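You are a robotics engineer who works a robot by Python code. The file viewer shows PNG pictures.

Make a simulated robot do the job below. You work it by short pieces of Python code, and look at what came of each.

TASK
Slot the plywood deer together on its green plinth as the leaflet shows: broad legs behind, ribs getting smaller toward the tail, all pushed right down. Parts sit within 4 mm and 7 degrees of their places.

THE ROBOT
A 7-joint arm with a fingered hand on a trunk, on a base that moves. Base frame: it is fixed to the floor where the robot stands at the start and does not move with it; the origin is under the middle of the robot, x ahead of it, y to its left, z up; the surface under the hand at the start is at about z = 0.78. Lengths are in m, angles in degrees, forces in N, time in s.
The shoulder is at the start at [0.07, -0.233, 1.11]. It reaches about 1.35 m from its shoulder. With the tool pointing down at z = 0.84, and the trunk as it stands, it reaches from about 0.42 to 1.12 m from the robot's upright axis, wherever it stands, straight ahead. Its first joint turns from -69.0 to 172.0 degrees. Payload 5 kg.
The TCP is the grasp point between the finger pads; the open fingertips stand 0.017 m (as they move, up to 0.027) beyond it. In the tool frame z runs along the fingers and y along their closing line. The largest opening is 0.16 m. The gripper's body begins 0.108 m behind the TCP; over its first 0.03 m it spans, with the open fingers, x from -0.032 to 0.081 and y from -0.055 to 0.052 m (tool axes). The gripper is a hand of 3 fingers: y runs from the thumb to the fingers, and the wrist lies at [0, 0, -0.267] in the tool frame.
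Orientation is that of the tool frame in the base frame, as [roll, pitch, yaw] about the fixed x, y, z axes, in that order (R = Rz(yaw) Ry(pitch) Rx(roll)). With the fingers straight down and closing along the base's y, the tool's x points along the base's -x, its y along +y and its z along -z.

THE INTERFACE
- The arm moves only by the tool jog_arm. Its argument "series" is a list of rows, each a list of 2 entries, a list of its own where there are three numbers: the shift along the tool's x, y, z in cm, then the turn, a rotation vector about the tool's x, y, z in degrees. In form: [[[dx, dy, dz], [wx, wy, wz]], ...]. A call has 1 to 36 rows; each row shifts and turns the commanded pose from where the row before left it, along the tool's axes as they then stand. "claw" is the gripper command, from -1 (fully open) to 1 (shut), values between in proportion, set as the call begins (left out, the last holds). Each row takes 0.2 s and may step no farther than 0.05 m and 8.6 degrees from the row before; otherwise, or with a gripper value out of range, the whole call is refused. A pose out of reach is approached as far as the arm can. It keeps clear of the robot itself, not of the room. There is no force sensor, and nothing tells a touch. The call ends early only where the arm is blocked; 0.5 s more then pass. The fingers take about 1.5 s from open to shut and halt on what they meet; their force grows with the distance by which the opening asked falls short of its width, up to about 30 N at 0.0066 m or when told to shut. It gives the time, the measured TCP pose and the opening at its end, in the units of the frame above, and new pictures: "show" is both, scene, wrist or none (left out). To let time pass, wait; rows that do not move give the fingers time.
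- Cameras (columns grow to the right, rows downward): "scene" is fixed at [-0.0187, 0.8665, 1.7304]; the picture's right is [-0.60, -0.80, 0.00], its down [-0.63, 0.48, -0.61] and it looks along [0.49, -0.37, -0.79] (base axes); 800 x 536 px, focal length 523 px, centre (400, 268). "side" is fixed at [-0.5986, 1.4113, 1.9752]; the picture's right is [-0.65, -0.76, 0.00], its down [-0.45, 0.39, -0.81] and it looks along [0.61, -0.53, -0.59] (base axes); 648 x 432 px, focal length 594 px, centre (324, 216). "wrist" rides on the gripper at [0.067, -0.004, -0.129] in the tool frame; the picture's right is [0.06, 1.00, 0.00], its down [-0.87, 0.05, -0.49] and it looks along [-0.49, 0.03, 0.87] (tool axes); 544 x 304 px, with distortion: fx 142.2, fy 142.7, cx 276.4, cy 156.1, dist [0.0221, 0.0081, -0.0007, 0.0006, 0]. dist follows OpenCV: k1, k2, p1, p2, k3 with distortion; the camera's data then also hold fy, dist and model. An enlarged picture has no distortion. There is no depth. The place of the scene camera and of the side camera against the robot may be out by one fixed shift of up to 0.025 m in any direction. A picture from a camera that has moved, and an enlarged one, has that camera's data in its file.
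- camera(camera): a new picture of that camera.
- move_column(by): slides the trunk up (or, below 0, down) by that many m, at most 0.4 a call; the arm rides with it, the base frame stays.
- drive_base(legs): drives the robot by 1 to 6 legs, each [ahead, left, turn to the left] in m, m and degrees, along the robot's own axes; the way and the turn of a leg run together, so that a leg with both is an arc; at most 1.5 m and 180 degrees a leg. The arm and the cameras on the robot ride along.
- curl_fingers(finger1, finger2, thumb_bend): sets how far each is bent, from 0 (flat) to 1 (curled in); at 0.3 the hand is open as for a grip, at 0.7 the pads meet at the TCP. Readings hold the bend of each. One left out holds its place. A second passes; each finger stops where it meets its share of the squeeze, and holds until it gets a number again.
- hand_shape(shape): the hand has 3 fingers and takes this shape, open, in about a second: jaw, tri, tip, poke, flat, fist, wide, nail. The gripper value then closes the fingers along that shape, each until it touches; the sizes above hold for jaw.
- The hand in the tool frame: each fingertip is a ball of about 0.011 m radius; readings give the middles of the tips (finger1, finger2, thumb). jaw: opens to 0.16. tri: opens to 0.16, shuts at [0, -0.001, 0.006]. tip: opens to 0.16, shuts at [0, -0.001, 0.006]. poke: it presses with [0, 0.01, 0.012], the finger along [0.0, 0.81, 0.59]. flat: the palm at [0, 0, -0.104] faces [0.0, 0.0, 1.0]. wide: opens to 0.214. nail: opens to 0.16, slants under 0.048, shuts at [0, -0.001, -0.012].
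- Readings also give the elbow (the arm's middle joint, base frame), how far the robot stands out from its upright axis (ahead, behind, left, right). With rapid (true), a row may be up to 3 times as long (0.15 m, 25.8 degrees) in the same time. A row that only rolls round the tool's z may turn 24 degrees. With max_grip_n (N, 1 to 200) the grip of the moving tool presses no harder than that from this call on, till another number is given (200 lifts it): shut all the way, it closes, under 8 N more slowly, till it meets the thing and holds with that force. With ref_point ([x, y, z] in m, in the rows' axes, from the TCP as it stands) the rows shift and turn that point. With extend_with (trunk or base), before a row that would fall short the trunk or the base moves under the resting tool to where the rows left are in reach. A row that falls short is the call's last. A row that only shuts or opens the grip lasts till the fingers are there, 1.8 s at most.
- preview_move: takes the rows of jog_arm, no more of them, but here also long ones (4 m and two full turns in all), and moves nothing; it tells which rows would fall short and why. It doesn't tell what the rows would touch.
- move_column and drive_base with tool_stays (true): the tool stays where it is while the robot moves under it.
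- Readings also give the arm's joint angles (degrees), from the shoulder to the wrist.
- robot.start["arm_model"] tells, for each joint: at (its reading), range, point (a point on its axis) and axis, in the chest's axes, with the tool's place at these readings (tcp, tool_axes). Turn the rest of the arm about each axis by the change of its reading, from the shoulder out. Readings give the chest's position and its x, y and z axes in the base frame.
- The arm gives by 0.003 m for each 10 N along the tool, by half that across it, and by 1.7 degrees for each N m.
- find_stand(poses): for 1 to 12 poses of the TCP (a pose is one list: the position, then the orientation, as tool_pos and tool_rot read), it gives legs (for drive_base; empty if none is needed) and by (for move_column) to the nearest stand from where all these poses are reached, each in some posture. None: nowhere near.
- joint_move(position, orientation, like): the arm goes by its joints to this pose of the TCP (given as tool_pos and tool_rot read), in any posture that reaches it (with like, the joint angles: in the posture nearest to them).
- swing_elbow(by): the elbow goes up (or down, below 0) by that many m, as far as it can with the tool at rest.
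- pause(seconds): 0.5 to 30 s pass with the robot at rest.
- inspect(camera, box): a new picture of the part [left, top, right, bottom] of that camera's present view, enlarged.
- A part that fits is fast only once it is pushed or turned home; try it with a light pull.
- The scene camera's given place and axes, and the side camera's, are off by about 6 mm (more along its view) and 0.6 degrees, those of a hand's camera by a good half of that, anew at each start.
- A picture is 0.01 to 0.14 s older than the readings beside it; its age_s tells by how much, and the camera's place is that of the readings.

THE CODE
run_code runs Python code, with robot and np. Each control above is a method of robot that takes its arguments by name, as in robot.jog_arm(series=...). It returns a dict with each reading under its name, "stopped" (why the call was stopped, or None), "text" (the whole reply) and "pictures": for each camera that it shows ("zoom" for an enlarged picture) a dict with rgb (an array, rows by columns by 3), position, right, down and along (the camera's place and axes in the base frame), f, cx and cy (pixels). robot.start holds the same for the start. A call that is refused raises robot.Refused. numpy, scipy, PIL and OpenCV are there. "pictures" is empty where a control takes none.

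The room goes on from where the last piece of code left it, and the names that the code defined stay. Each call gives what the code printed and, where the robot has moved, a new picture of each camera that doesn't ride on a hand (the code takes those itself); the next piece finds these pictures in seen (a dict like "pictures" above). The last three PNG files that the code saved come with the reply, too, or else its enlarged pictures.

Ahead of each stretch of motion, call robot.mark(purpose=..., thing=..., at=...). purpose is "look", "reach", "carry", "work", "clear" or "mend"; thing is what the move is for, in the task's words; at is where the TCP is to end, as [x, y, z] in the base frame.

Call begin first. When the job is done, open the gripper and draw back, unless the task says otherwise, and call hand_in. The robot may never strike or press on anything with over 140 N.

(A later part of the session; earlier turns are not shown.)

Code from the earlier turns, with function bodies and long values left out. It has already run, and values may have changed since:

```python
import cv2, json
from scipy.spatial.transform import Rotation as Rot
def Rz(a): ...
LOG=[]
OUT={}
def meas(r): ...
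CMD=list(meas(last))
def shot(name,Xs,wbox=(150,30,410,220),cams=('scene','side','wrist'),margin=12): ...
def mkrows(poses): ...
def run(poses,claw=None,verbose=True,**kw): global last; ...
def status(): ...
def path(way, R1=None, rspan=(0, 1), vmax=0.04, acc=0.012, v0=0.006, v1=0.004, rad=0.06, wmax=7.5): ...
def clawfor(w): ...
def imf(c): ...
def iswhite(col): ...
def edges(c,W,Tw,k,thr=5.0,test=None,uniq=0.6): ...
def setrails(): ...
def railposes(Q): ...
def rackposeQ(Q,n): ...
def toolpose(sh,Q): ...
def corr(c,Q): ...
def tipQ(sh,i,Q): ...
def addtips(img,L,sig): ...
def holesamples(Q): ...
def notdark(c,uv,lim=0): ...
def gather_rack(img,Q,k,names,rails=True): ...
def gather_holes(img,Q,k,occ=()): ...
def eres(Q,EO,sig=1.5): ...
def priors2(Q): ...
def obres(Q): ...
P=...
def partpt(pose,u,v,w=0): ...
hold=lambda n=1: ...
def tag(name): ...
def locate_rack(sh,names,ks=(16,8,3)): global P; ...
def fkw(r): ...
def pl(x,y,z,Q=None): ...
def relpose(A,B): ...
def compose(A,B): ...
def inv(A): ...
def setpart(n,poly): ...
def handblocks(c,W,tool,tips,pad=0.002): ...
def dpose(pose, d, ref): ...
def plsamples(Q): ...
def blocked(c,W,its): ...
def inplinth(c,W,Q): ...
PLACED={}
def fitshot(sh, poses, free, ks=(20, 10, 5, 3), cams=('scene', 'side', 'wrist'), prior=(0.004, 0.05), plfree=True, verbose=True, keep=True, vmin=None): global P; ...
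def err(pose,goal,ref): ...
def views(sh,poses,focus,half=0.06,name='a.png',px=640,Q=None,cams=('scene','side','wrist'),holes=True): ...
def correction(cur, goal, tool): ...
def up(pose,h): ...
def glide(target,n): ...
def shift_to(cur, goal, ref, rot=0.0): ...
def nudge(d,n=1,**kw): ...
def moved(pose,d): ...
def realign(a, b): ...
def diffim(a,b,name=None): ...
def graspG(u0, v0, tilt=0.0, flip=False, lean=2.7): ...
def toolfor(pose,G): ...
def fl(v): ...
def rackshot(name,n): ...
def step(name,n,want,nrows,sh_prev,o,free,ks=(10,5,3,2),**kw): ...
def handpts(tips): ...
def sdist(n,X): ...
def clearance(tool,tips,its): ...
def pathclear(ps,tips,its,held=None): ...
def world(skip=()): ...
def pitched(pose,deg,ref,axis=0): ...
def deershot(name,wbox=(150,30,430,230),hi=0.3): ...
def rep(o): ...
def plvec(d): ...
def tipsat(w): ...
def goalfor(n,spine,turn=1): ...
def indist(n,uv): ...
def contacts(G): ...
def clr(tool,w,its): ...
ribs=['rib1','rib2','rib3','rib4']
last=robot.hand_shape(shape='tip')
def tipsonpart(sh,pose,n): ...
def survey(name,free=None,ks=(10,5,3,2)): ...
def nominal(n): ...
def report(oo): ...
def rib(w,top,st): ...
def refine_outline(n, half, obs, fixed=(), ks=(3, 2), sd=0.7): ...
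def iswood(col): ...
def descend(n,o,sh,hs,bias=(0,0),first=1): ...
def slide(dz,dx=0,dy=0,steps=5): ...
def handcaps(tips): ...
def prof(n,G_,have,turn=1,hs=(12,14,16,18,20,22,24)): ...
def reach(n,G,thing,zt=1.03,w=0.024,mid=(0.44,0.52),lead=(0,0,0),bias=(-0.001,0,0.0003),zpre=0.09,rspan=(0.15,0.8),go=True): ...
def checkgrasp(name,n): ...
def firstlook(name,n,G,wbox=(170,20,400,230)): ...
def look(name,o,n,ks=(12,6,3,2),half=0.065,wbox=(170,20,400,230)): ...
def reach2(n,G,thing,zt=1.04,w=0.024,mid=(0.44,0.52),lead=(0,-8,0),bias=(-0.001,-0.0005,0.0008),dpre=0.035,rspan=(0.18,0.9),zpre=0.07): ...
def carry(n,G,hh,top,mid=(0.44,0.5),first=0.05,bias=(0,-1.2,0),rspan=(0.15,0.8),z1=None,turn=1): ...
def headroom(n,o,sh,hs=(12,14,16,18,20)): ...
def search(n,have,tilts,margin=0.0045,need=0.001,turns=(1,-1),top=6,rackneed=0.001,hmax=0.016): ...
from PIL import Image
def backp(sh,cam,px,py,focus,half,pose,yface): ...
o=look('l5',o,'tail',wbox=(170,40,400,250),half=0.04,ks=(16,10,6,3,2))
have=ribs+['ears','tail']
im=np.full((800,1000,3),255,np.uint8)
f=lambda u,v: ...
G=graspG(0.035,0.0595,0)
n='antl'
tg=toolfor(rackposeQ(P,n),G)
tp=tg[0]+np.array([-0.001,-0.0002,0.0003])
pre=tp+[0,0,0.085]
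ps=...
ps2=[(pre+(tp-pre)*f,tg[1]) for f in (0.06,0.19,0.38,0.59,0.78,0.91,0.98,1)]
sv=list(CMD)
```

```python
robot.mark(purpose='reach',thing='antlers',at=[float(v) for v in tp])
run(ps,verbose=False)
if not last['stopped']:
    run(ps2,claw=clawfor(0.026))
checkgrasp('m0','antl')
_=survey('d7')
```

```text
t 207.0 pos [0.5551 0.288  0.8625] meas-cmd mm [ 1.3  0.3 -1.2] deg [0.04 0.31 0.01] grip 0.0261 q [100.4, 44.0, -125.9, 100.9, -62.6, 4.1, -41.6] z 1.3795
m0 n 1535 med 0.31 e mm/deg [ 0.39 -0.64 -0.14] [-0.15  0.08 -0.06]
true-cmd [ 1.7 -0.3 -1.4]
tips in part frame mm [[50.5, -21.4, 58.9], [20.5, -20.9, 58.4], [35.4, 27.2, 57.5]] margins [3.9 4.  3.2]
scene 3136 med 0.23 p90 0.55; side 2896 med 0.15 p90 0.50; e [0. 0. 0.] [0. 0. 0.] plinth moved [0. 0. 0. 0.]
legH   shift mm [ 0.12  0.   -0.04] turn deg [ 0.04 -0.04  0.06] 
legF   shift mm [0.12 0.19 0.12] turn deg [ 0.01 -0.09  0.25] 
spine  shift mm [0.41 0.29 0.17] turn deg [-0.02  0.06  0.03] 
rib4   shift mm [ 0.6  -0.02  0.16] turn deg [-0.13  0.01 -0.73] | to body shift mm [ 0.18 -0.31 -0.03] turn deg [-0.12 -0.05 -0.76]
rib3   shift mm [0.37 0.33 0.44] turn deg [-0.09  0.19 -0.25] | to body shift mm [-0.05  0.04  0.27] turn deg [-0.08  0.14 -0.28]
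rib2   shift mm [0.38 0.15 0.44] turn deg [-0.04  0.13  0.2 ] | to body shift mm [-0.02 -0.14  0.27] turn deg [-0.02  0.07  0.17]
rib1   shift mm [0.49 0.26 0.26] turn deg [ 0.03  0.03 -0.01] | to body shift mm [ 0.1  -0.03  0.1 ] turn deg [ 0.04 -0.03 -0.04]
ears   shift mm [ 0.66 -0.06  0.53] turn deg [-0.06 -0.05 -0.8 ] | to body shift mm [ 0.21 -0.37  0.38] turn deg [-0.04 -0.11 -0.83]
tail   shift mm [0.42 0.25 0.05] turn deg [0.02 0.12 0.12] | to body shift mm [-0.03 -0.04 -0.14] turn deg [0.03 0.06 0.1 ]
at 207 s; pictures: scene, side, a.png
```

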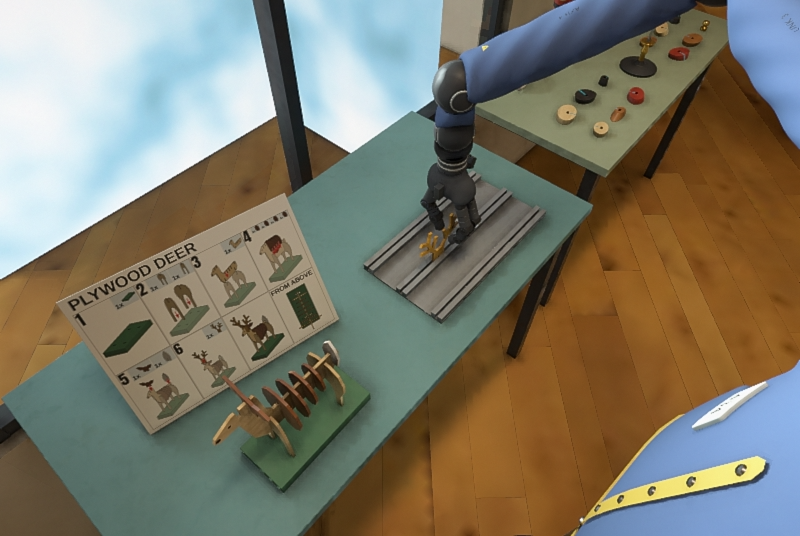

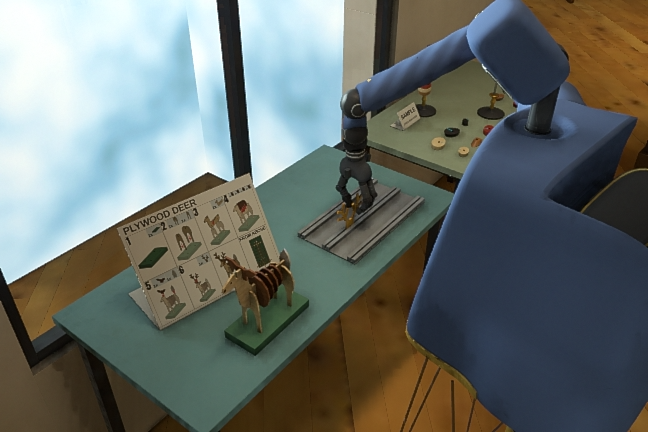

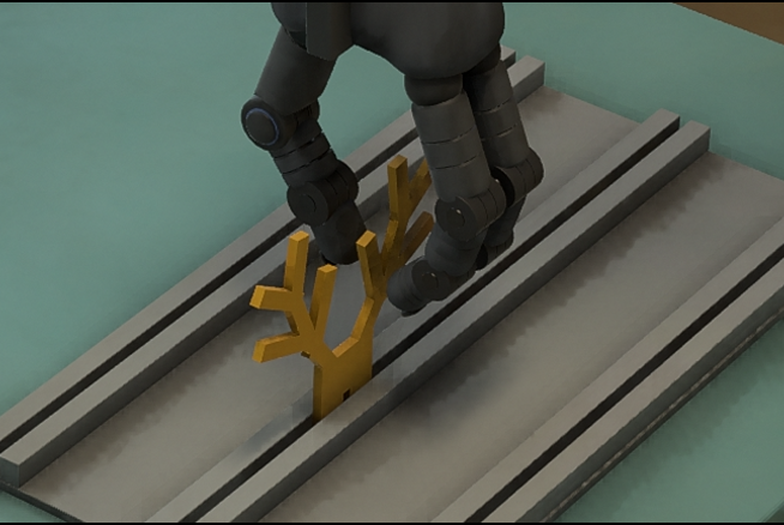

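```python
run(hold(),claw=1.0)
checkgrasp('m1','antl')
G=graspG(0.0354,0.0583,0)
hh=0.0182+0.0174+0.006
goal=goalfor('antl',PLACED['spine']); hov=toolfor(moved(up(goal,hh),(0,0,0)),G); top=hov[0][2]+0.035
print(hov[0])
ps=path([np.r_[CMD[0][:2],0.97],np.r_[0.47,0.56,top-0.01],np.r_[hov[0][:2],top],hov[0]],hov[1],rspan=(0.15,0.8),rad=[0.06,0.15,0.03],v0=0.004,v1=0.002,acc=0.008)
print(len(ps),robot.preview_move(series=mkrows(ps[:36]))['text'].split('\n')[0])
print(pathclear(ps,last['fingertips'],world(['antl'])[:-6],held=('antl',G)))
for p in ps: print(np.round(p[0],3),np.round(Rot.from_matrix(p[1]).as_euler('xyz',degrees=True),1))
```

```text
t 208.5 pos [0.5534 0.2885 0.8641] meas-cmd mm [-0.4  0.8  0.4] deg [0.04 0.31 0.01] grip 0.0007 q [100.5, 44.0, -125.8, 101.0, -62.7, 4.1, -41.5] z 1.3795
m1 n 775 med 0.43 e mm/deg [-0.08  0.8   0.24] [-0.21 -0.01 -0.05]
true-cmd [-0.5  1.6  0.6]
tips in part frame mm [[48.3, -10.2, 58.5], [18.6, -11.1, 59.6], [33.0, 13.5, 59.3]] margins [3.5 2.4 3.9]
[0.4    0.8814 1.1123]
25 every row is in reach
{'legF': 24.0, 'legH': 24.0, 'spine': 28.6, 'rib1': 24.0, 'rib2': 24.0, 'rib3': 24.0, 'rib4': 24.0, 'tail': 24.0, 'ears': 24.0, 'held-spine': 7.1, 'held-ears': 16.0}
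[0.554 0.288 0.872] [177.3   0.  -78.4]
[0.554 0.288 0.888] [177.3   0.  -78.4]
[0.554 0.288 0.912] [177.3   0.  -78.4]
[0.553 0.291 0.943] [177.3   0.  -78.4]
[0.547 0.309 0.976] [177.3   0.  -78.3]
[0.538 0.338 1.001] [177.3   0.  -73.8]
[0.528 0.37  1.021] [177.3   0.  -68. ]
[0.518 0.403 1.041] [177.3   0.  -61.1]
[0.509 0.434 1.06 ] [177.3   0.  -53.7]
[0.5   0.463 1.077] [177.3   0.  -46.3]
[0.492 0.492 1.091] [177.3   0.  -38.9]
[0.484 0.521 1.104] [177.3   0.  -31.5]
[0.475 0.551 1.115] [177.3   0.  -24.1]
[0.467 0.582 1.124] [177.3   0.  -16.7]
[0.459 0.616 1.132] [177.3   0.   -9.3]
[0.45  0.653 1.138] [177.3   0.   -1.9]
[0.441 0.691 1.141] [177.3   0.1   4.6]
[0.433 0.73  1.143] [177.3   0.1  10. ]
[0.425 0.768 1.144] [177.3   0.1  12.8]
[0.416 0.807 1.145] [177.3   0.1  12.8]
[0.409 0.842 1.146] [177.3   0.1  12.8]
[0.403 0.869 1.145] [177.3   0.1  12.8]
[0.4   0.881 1.13 ] [177.3   0.1  12.8]
[0.4   0.881 1.117] [177.3   0.1  12.8]
[0.4   0.881 1.112] [177.3   0.1  12.8]
at 209 s; pictures: scene, side, a.png
```

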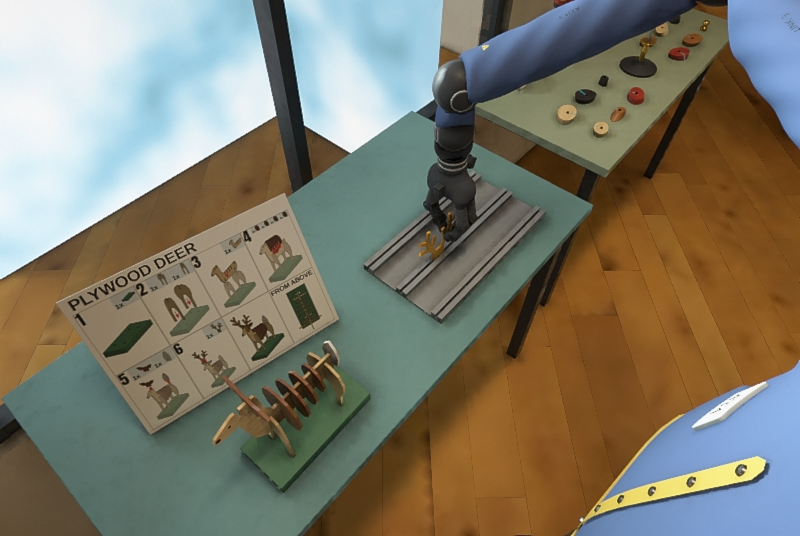

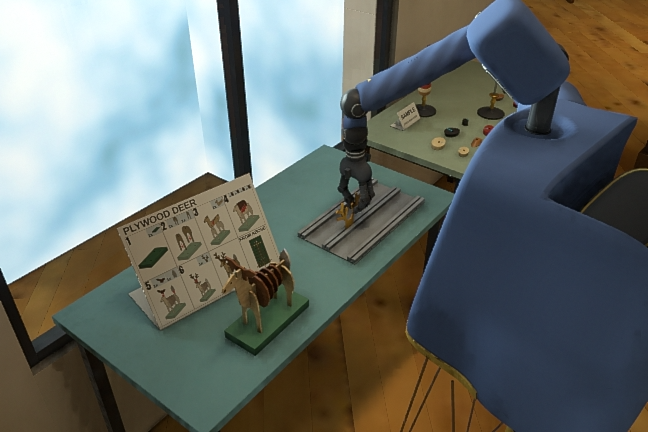

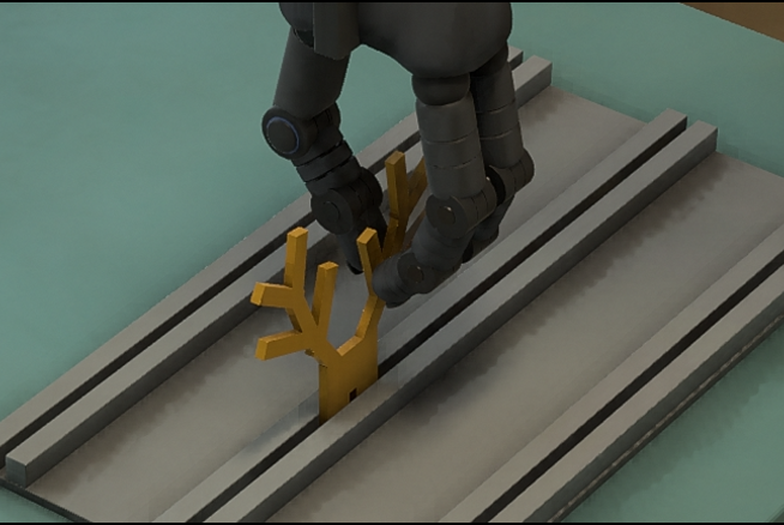

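```python
print(last['fingertips'],last['bend'])
rp=rackposeQ(P,'antl')
views('m1',{'antl':rp},rp[0]+[0,0,0.055],0.09,'a.png',holes=False)
views('m0',{'antl':rp},rp[0]+[0,0,0.055],0.09,'b.png',holes=False)
print([ (np.round(l[2]['fingertips'],4).tolist(), l[2]['grip_width']) for l in LOG[-12:]])
```

```text
[[0.015, 0.0101, 0.0074], [-0.0147, 0.011, 0.0063], [-0.0003, -0.0135, 0.0054]] [0.7, 0.7, 0.7]
[([[0.0147, 0.0123, 0.0068], [-0.0152, 0.0112, 0.0054], [0.0003, -0.0109, 0.0039]], 0.0016), ([[0.0137, 0.0231, 0.0063], [-0.0146, 0.0235, 0.006], [-0.0002, -0.0239, 0.0058]], 0.0245), ([[0.0137, 0.0231, 0.0063], [-0.0146, 0.0235, 0.006], [-0.0002, -0.0239, 0.0058]], 0.0246), ([[0.0137, 0.0231, 0.0063], [-0.0146, 0.0235, 0.006], [-0.0002, -0.0239, 0.0058]], 0.0246), ([[0.0148, 0.0111, 0.006], [-0.0151, 0.0107, 0.0059], [0.0001, -0.0116, 0.0046]], 0.0027), ([[0.0148, 0.0111, 0.006], [-0.0151, 0.0107, 0.0059], [0.0003, -0.0112, 0.0038]], 0.0027), ([[0.0148, 0.0111, 0.006], [-0.0151, 0.0107, 0.0059], [0.0003, -0.0112, 0.0038]], 0.0027), ([[0.0148, 0.0111, 0.006], [-0.0151, 0.0107, 0.0059], [0.0003, -0.0112, 0.0038]], 0.0027), ([[0.0152, 0.0163, 0.0056], [-0.0148, 0.0157, 0.0058], [-0.0002, -0.0173, 0.0053]], 0.0115), ([[0.0152, 0.0163, 0.0056], [-0.0148, 0.0157, 0.0058], [-0.0004, -0.0184, 0.0052]], 0.0121), ([[0.0149, 0.0231, 0.0057], [-0.0151, 0.0226, 0.0062], [-0.0003, -0.0255, 0.0045]], 0.0261), ([[0.015, 0.0101, 0.0074], [-0.0147, 0.011, 0.0063], [-0.0003, -0.0135, 0.0054]], 0.0007)]
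at 209 s; pictures: a.png, b.png
```

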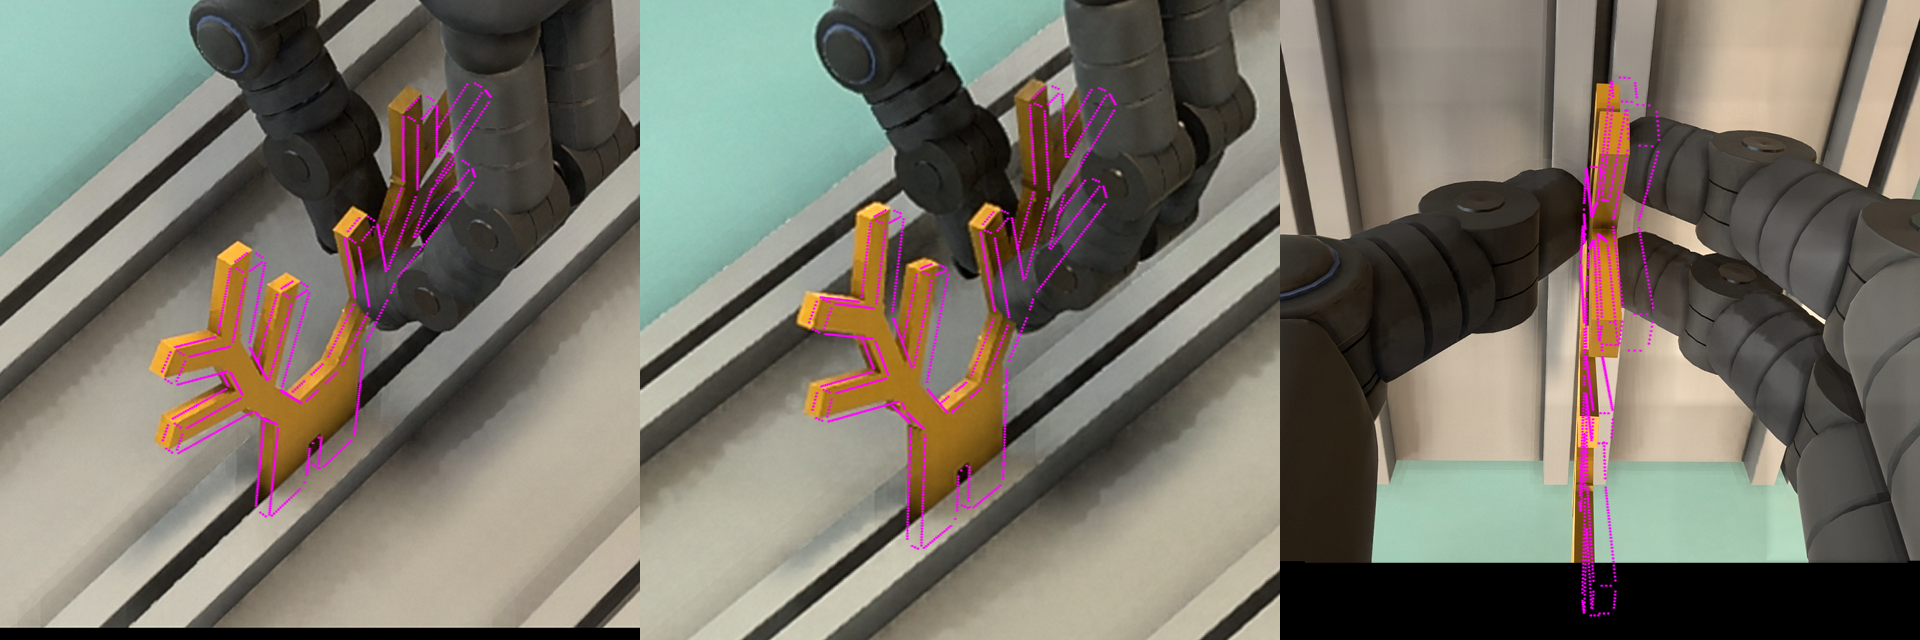

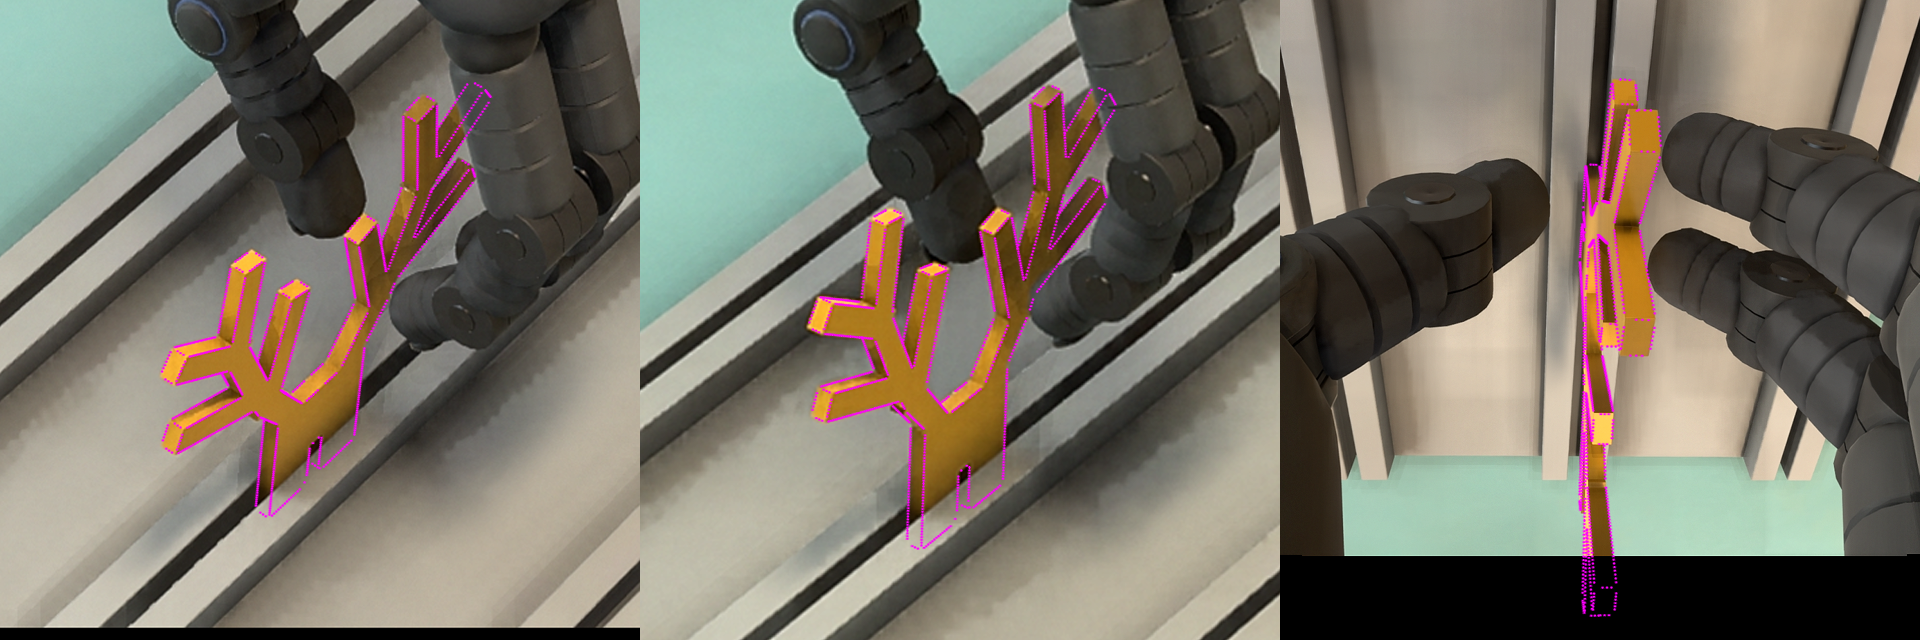

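```python
G=graspG(0.0338,0.0593,0,lean=1.2); G=(G[0]+np.array([0,-0.002,0]),G[1])
hov=toolfor(moved(up(goal,hh+0.001),(0,0,0)),G); top=hov[0][2]+0.035
ps=path([np.r_[CMD[0][:2],0.97],np.r_[0.47,0.56,top-0.01],np.r_[hov[0][:2],top],hov[0]],hov[1],rspan=(0.15,0.8),rad=[0.06,0.15,0.03],v0=0.004,v1=0.002,acc=0.008)
print(pathclear(ps,last['fingertips'],world(['antl'])[:-6],held=('antl',G)))
robot.mark(purpose='carry',thing='antlers',at=[float(v) for v in toolfor(goal,G)[0]])
run(ps)
deershot('m2',wbox=(170,20,400,270),hi=0.38); o=dict(PLACED); o['antl']=compose(meas(last),G)
o,_=fitshot('m2',o,['antl'],cams=('scene','side'),plfree=False,ks=(20,14,8,4,3),verbose=False); report({k:o[k] for k in ('spine','antl')})
o,_=fitshot('m2',o,['antl','spine','ears','legF'],plfree=False,ks=(14,8,4,3,2)); report({k:o[k] for k in ('spine','antl')})
views('m2',o,o['antl'][0]+[0,0,0.02],0.09,'a.png',holes=False); print(last['fingertips'])
```

```text
{'legF': 24.0, 'legH': 24.0, 'spine': 28.3, 'rib1': 24.0, 'rib2': 24.0, 'rib3': 24.0, 'rib4': 24.0, 'tail': 24.0, 'ears': 24.0, 'held-spine': 8.0, 'held-ears': 16.1}
t 214.7 pos [0.3985 0.8777 1.1131] meas-cmd mm [-0.4 -1.3 -1.2] deg [-0.11  0.12 -0.05] grip 0.0001 q [115.5, -6.3, -107.8, 95.9, -68.1, 23.2, -85.4] z 1.3803
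spine  shift mm [0.41 0.29 0.17] turn deg [-0.02  0.06  0.03] 
antl   shift mm [-1.83  0.33 43.12] turn deg [ 1.36  0.65 -0.43] | to body shift mm [-2.27  0.02 42.97] turn deg [ 1.38  0.59 -0.46]
scene 1586 med 0.28 p90 1.06; side 1897 med 0.24 p90 0.80; wrist 2329 med 0.23 p90 1.18; e [-1.  -0.1  0.3] [ 0.04 -0.11  0.17] plinth moved [0. 0. 0. 0.]
spine  shift mm [0.34 0.41 0.36] turn deg [0.04 0.03 0.06] 
antl   shift mm [-1.78  0.28 43.47] turn deg [2.2  0.61 1.36] | to body shift mm [-2.05 -0.06 43.03] turn deg [2.16 0.58 1.3 ]
[[0.015, 0.0101, 0.0074], [-0.0147, 0.011, 0.0063], [0.0003, -0.0117, 0.005]]
at 215 s; pictures: scene, side, a.png
```

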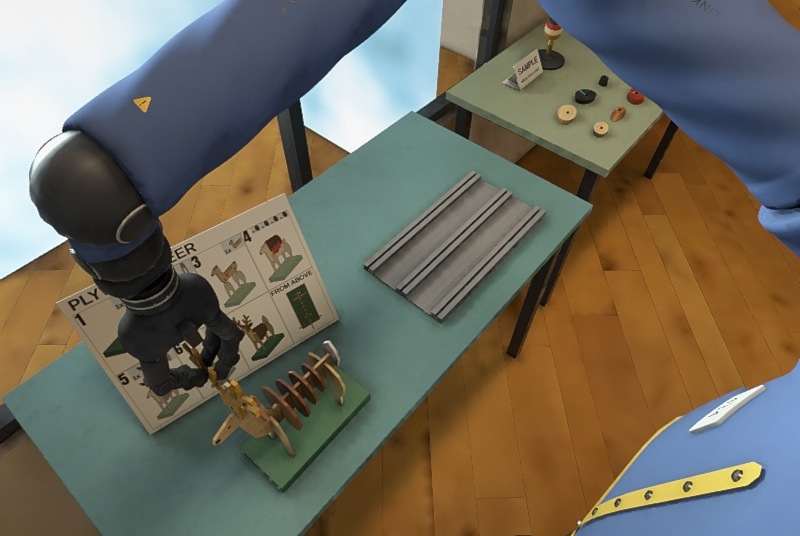

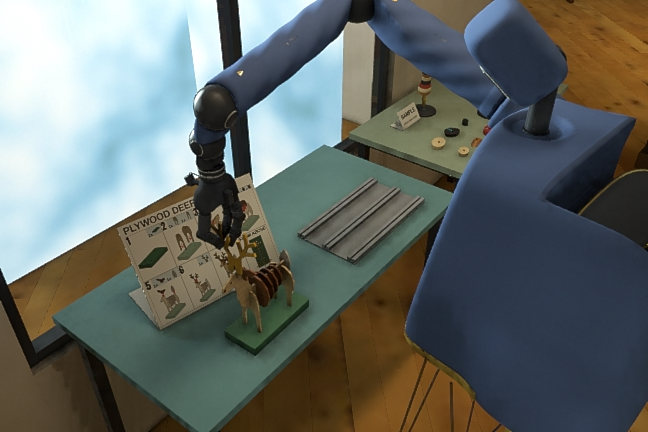

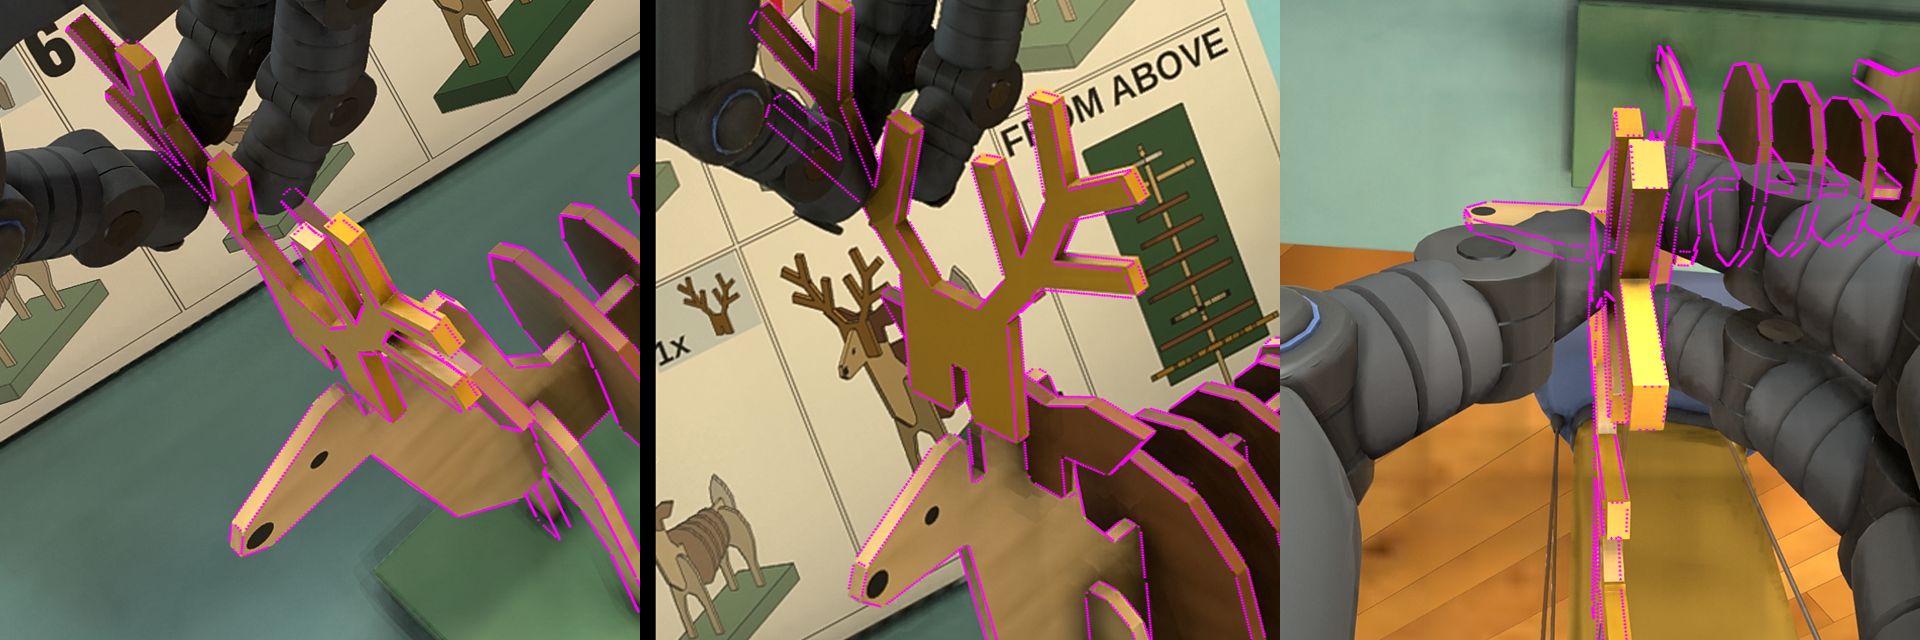

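```python
o1,_=fitshot('m2',o,['antl'],cams=('scene','side'),plfree=False,ks=(8,5,4,3,2),prior=(0.01,0.1)); report({k:o1[k] for k in ('spine','antl')})
o2,_=fitshot('m2',o1,['antl','spine','ears','legF'],plfree=False,ks=(3,2,2),prior=(0.01,0.1)); report({k:o2[k] for k in ('spine','antl')})
views('m2',o2,o2['antl'][0]+[0,0,0.04],0.09,'a.png',holes=False)
views('m2',o2,o2['antl'][0]+[0,0,-0.01],0.035,'b.png',holes=False)
```

```text
scene 863 med 0.17 p90 0.50; side 830 med 0.18 p90 0.55; e [-1.  -0.1  0.3] [ 0.04 -0.11  0.17] plinth moved [0. 0. 0. 0.]
spine  shift mm [0.34 0.41 0.36] turn deg [0.04 0.03 0.06] 
antl   shift mm [-1.67  0.27 43.37] turn deg [2.63 0.89 1.95] | to body shift mm [-1.94 -0.08 42.93] turn deg [2.59 0.87 1.89]
scene 1978 med 0.21 p90 0.69; side 2116 med 0.19 p90 0.57; wrist 2521 med 0.19 p90 0.60; e [-0.3 -0.   0.4] [0.04 0.01 0.05] plinth moved [0. 0. 0. 0.]
spine  shift mm [0.39 0.32 0.25] turn deg [-0.03  0.02  0.01] 
antl   shift mm [-1.65  0.26 43.37] turn deg [2.62 0.87 1.99] | to body shift mm [-2.05 -0.1  43.17] turn deg [2.65 0.86 1.98]
at 215 s; pictures: a.png, b.png
```

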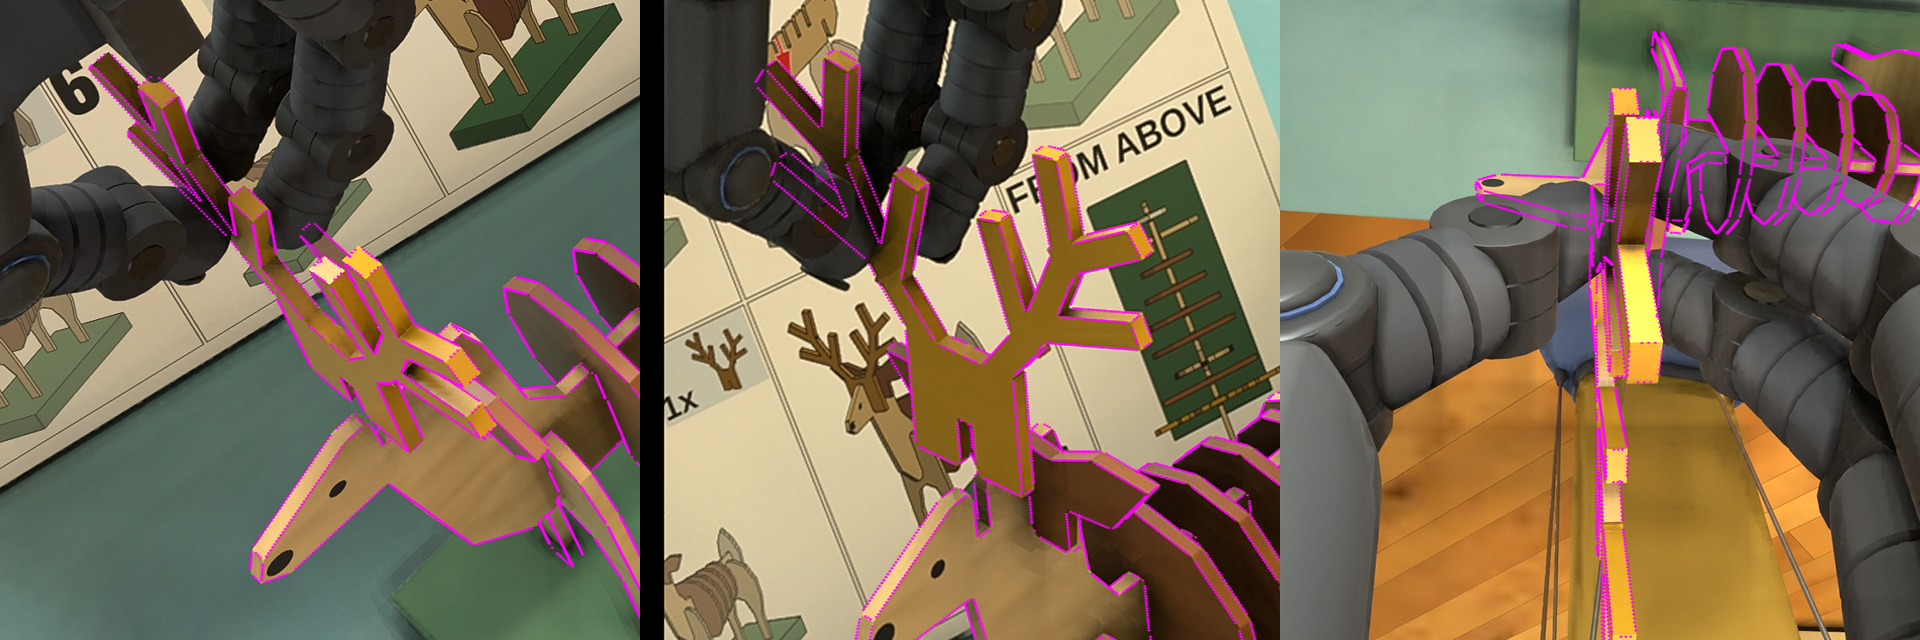

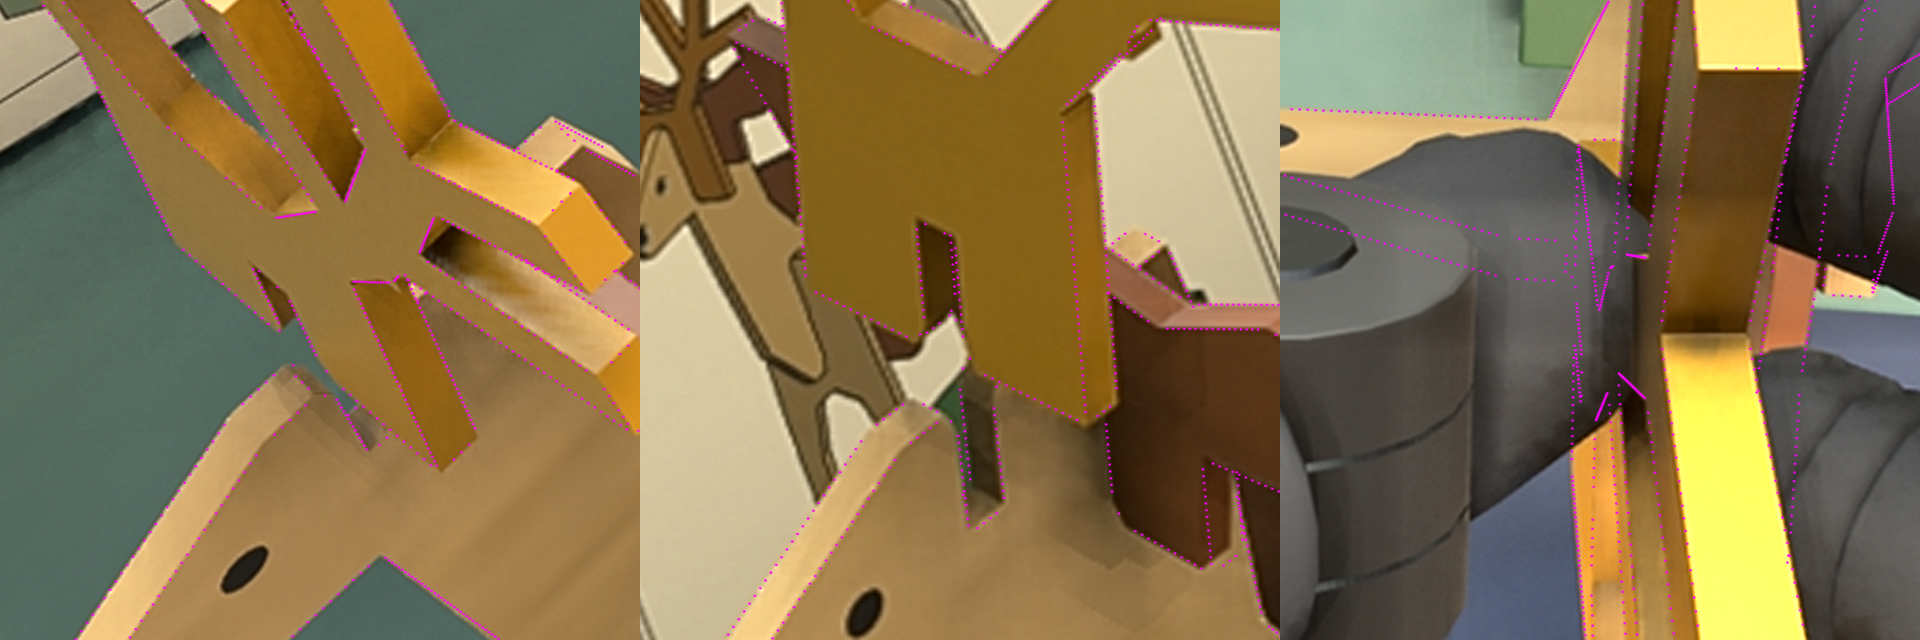

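```python
o=descend('antl',o2,'m2',[38.5],first=3)
def look2(name,o,n):
    deershot(name,wbox=(170,20,400,270),hi=0.38)
    o,_=fitshot(name,o,[n],cams=('scene','side'),plfree=False,ks=(14,8,5,4,3),prior=(0.01,0.1),verbose=False)
    o,_=fitshot(name,o,[n,'spine','ears','legF','legH'],plfree=False,ks=(6,3,2,2),prior=(0.01,0.1)); report({k:o[k] for k in ('spine',n)})
    views(name,o,o[n][0]+[0,0,0.02],0.08,'a.png',holes=False); return o
o=look2('m3',o,'antl')
```

```text
t 215.7 pos [0.4    0.8805 1.1082] meas-cmd mm [ 0.4 -0.3 -2. ] deg [0.04 0.05 0.11] grip 0.0001 q [115.9, -8.5, -108.6, 94.5, -69.9, 23.3, -83.7] z 1.3803
scene 2439 med 0.19 p90 0.64; side 2629 med 0.16 p90 0.52; wrist 2250 med 0.19 p90 0.67; e [-0.7 -1.5  0.7] [0.08 0.41 0.1 ] plinth moved [0. 0. 0. 0.]
spine  shift mm [0.36 0.33 0.29] turn deg [-0.01  0.03  0.03] 
antl   shift mm [-0.22  0.81 38.41] turn deg [0.01 0.33 0.17] | to body shift mm [-0.58  0.46 38.14] turn deg [0.02 0.3  0.14]
at 216 s; pictures: scene, side, a.png
```

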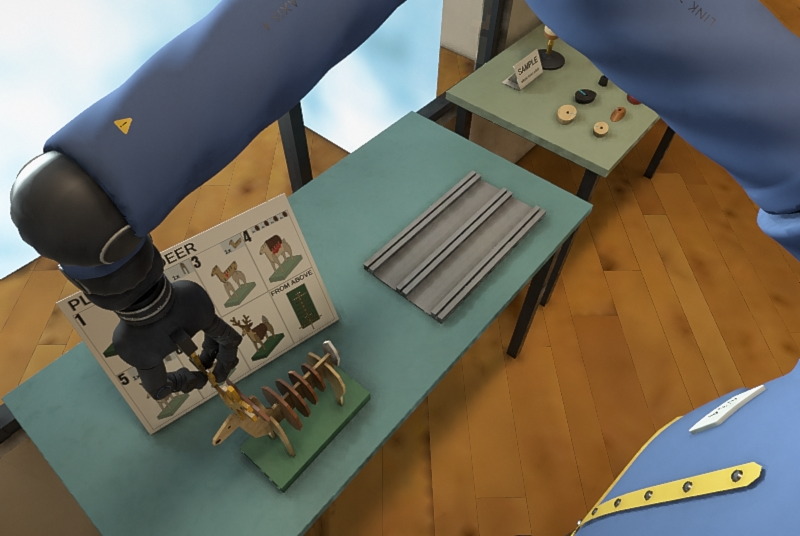

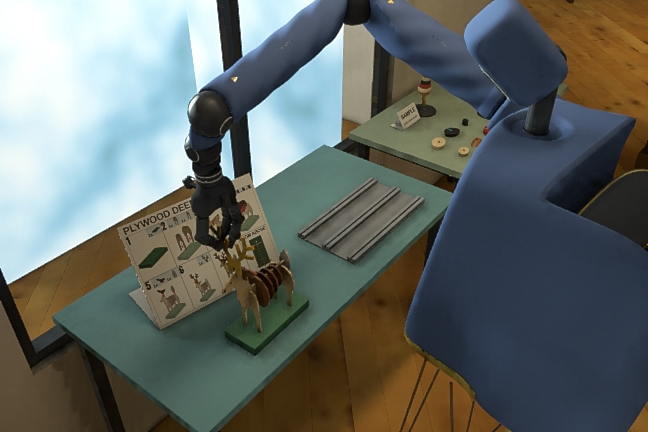

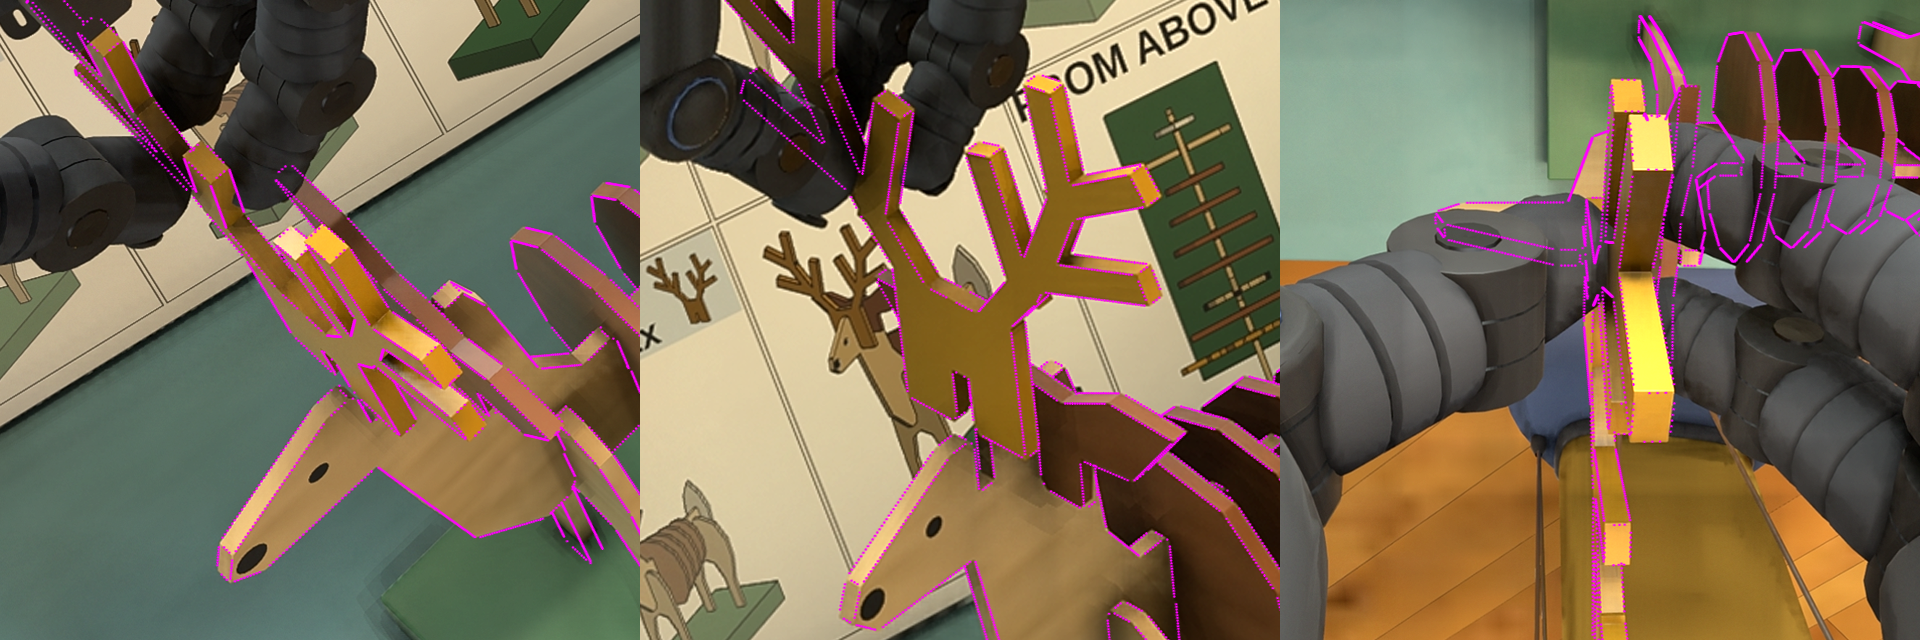

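```python
c0=CMD[0].copy()
run([(c0+plvec(d),CMD[1]) for d in ([0.5,-0.3,-1.5],[0.5,-0.3,-5],[0.5,-0.3,-9.5],[0.5,-0.3,-14],[0.5,-0.3,-17],[0.5,-0.3,-18])])
o['antl']=moved(o['antl'],[0.5,-0.3,-18])
o=look2('m4',o,'antl')
```

```text
t 217.1 pos [0.4005 0.881  1.0903] meas-cmd mm [ 0.3  0.4 -1.9] deg [-0.15  0.01  0.01] grip 0.0001 q [115.1, -8.9, -109.9, 94.6, -68.6, 22.3, -83.3] z 1.3808
scene 2476 med 0.20 p90 0.66; side 2587 med 0.17 p90 0.52; wrist 2046 med 0.20 p90 0.68; e [ 1.7 -0.5  3.1] [0.04 0.17 0.06] plinth moved [0. 0. 0. 0.]
spine  shift mm [0.39 0.29 0.2 ] turn deg [-0.01  0.03 -0.  ] 
antl   shift mm [ 2.04  0.14 20.38] turn deg [-0.06 -0.05  0.01] | to body shift mm [ 1.59 -0.17 20.2 ] turn deg [-0.05 -0.08  0.01]
at 217 s; pictures: scene, side, a.png
```

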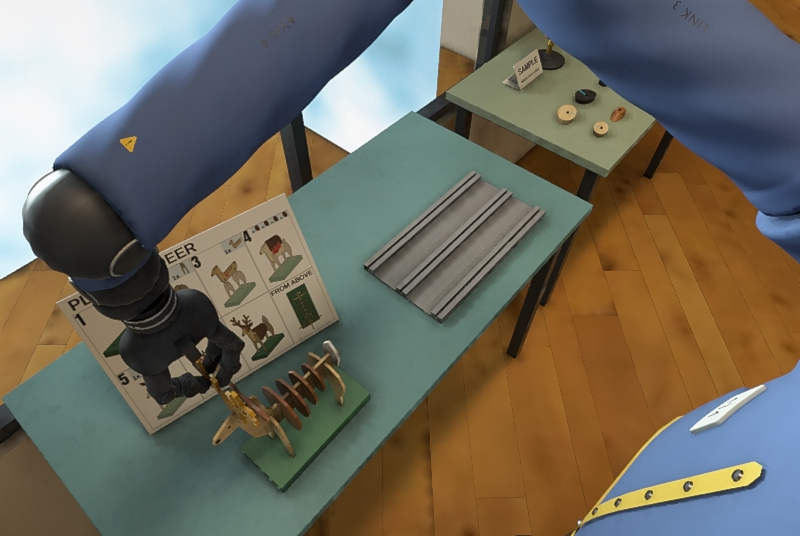

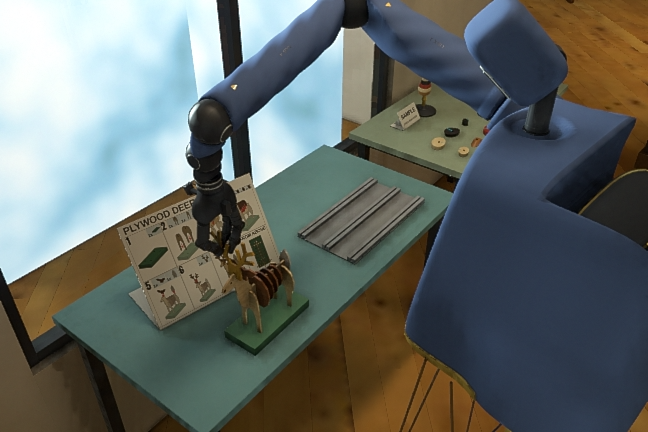

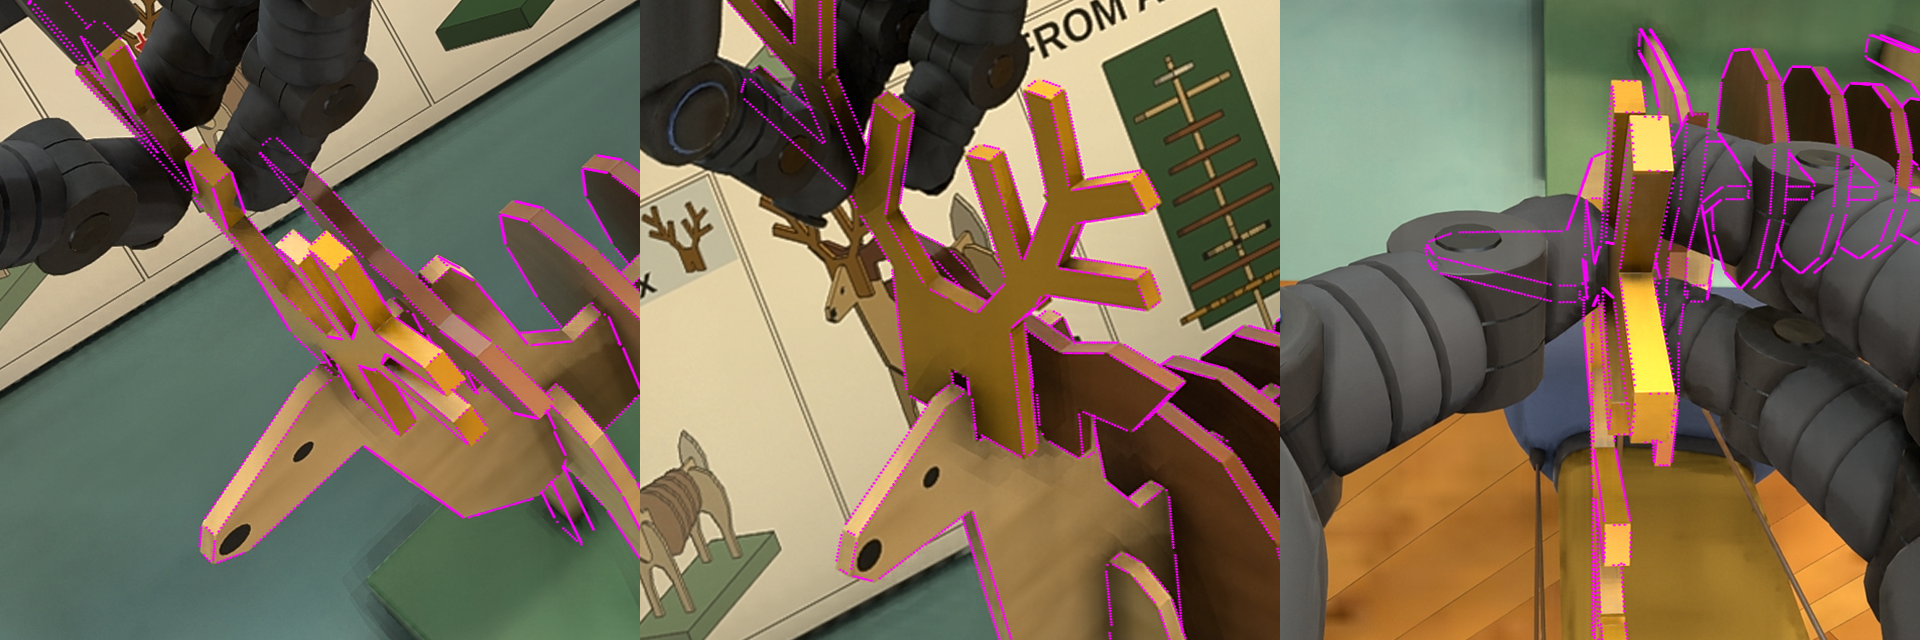

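```python
c0=CMD[0].copy()
run([(c0+plvec(d),CMD[1]) for d in ([-1.3,0,-0.6],[-1.3,0,-3],[-1.3,0,-6.5],[-1.3,0,-11],[-1.3,0,-15],[-1.3,0,-17.8],[-1.3,0,-19])])
o['antl']=moved(o['antl'],[-1.4,0,-19])
o=look2('m5',o,'antl'); report({k:o[k] for k in ('legF','legH','ears')})
```

```text
t 218.8 pos [0.3993 0.8795 1.0727] meas-cmd mm [ 0.4 -0.8 -0.5] deg [-0.15  0.01  0.01] grip 0.0001 q [113.9, -9.2, -110.6, 94.7, -68.0, 21.0, -82.9] z 1.3808
scene 2376 med 0.20 p90 0.63; side 2500 med 0.17 p90 0.51; wrist 1998 med 0.22 p90 0.71; e [ 0.2 -1.2  1.7] [-0.06  0.17  0.05] plinth moved [0. 0. 0. 0.]
spine  shift mm [0.36 0.26 0.23] turn deg [0.01 0.03 0.05] 
antl   shift mm [0.4  0.51 2.43] turn deg [-0.1  -0.11  0.02] | to body shift mm [0.1  0.26 2.19] turn deg [-0.11 -0.13 -0.04]
legF   shift mm [0.21 0.14 0.02] turn deg [0.08 0.03 0.23] 
legH   shift mm [ 0.13  0.04 -0.01] turn deg [0.23 0.21 0.08] 
Traceback (most recent call last):
  File "code111", line 4, in <module>
    o=look2('m5',o,'antl'); report({k:o[k] for k in ('legF','legH','ears')})
                            ~~~~~~^^^^^^^^^^^^^^^^^^^^^^^^^^^^^^^^^^^^^^^^^^
  File "code57", line 11, in report
    print('%-6s'%n,err(oo[n],nominal(n),ref), ('| to body '+err(oo[n],goalfor(n,oo['spine']),ref)) if n in SLOT else '')
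                                                                                ~~^^^^^^^^^
KeyError: 'spine'
at 219 s; pictures: scene, side, a.png
```

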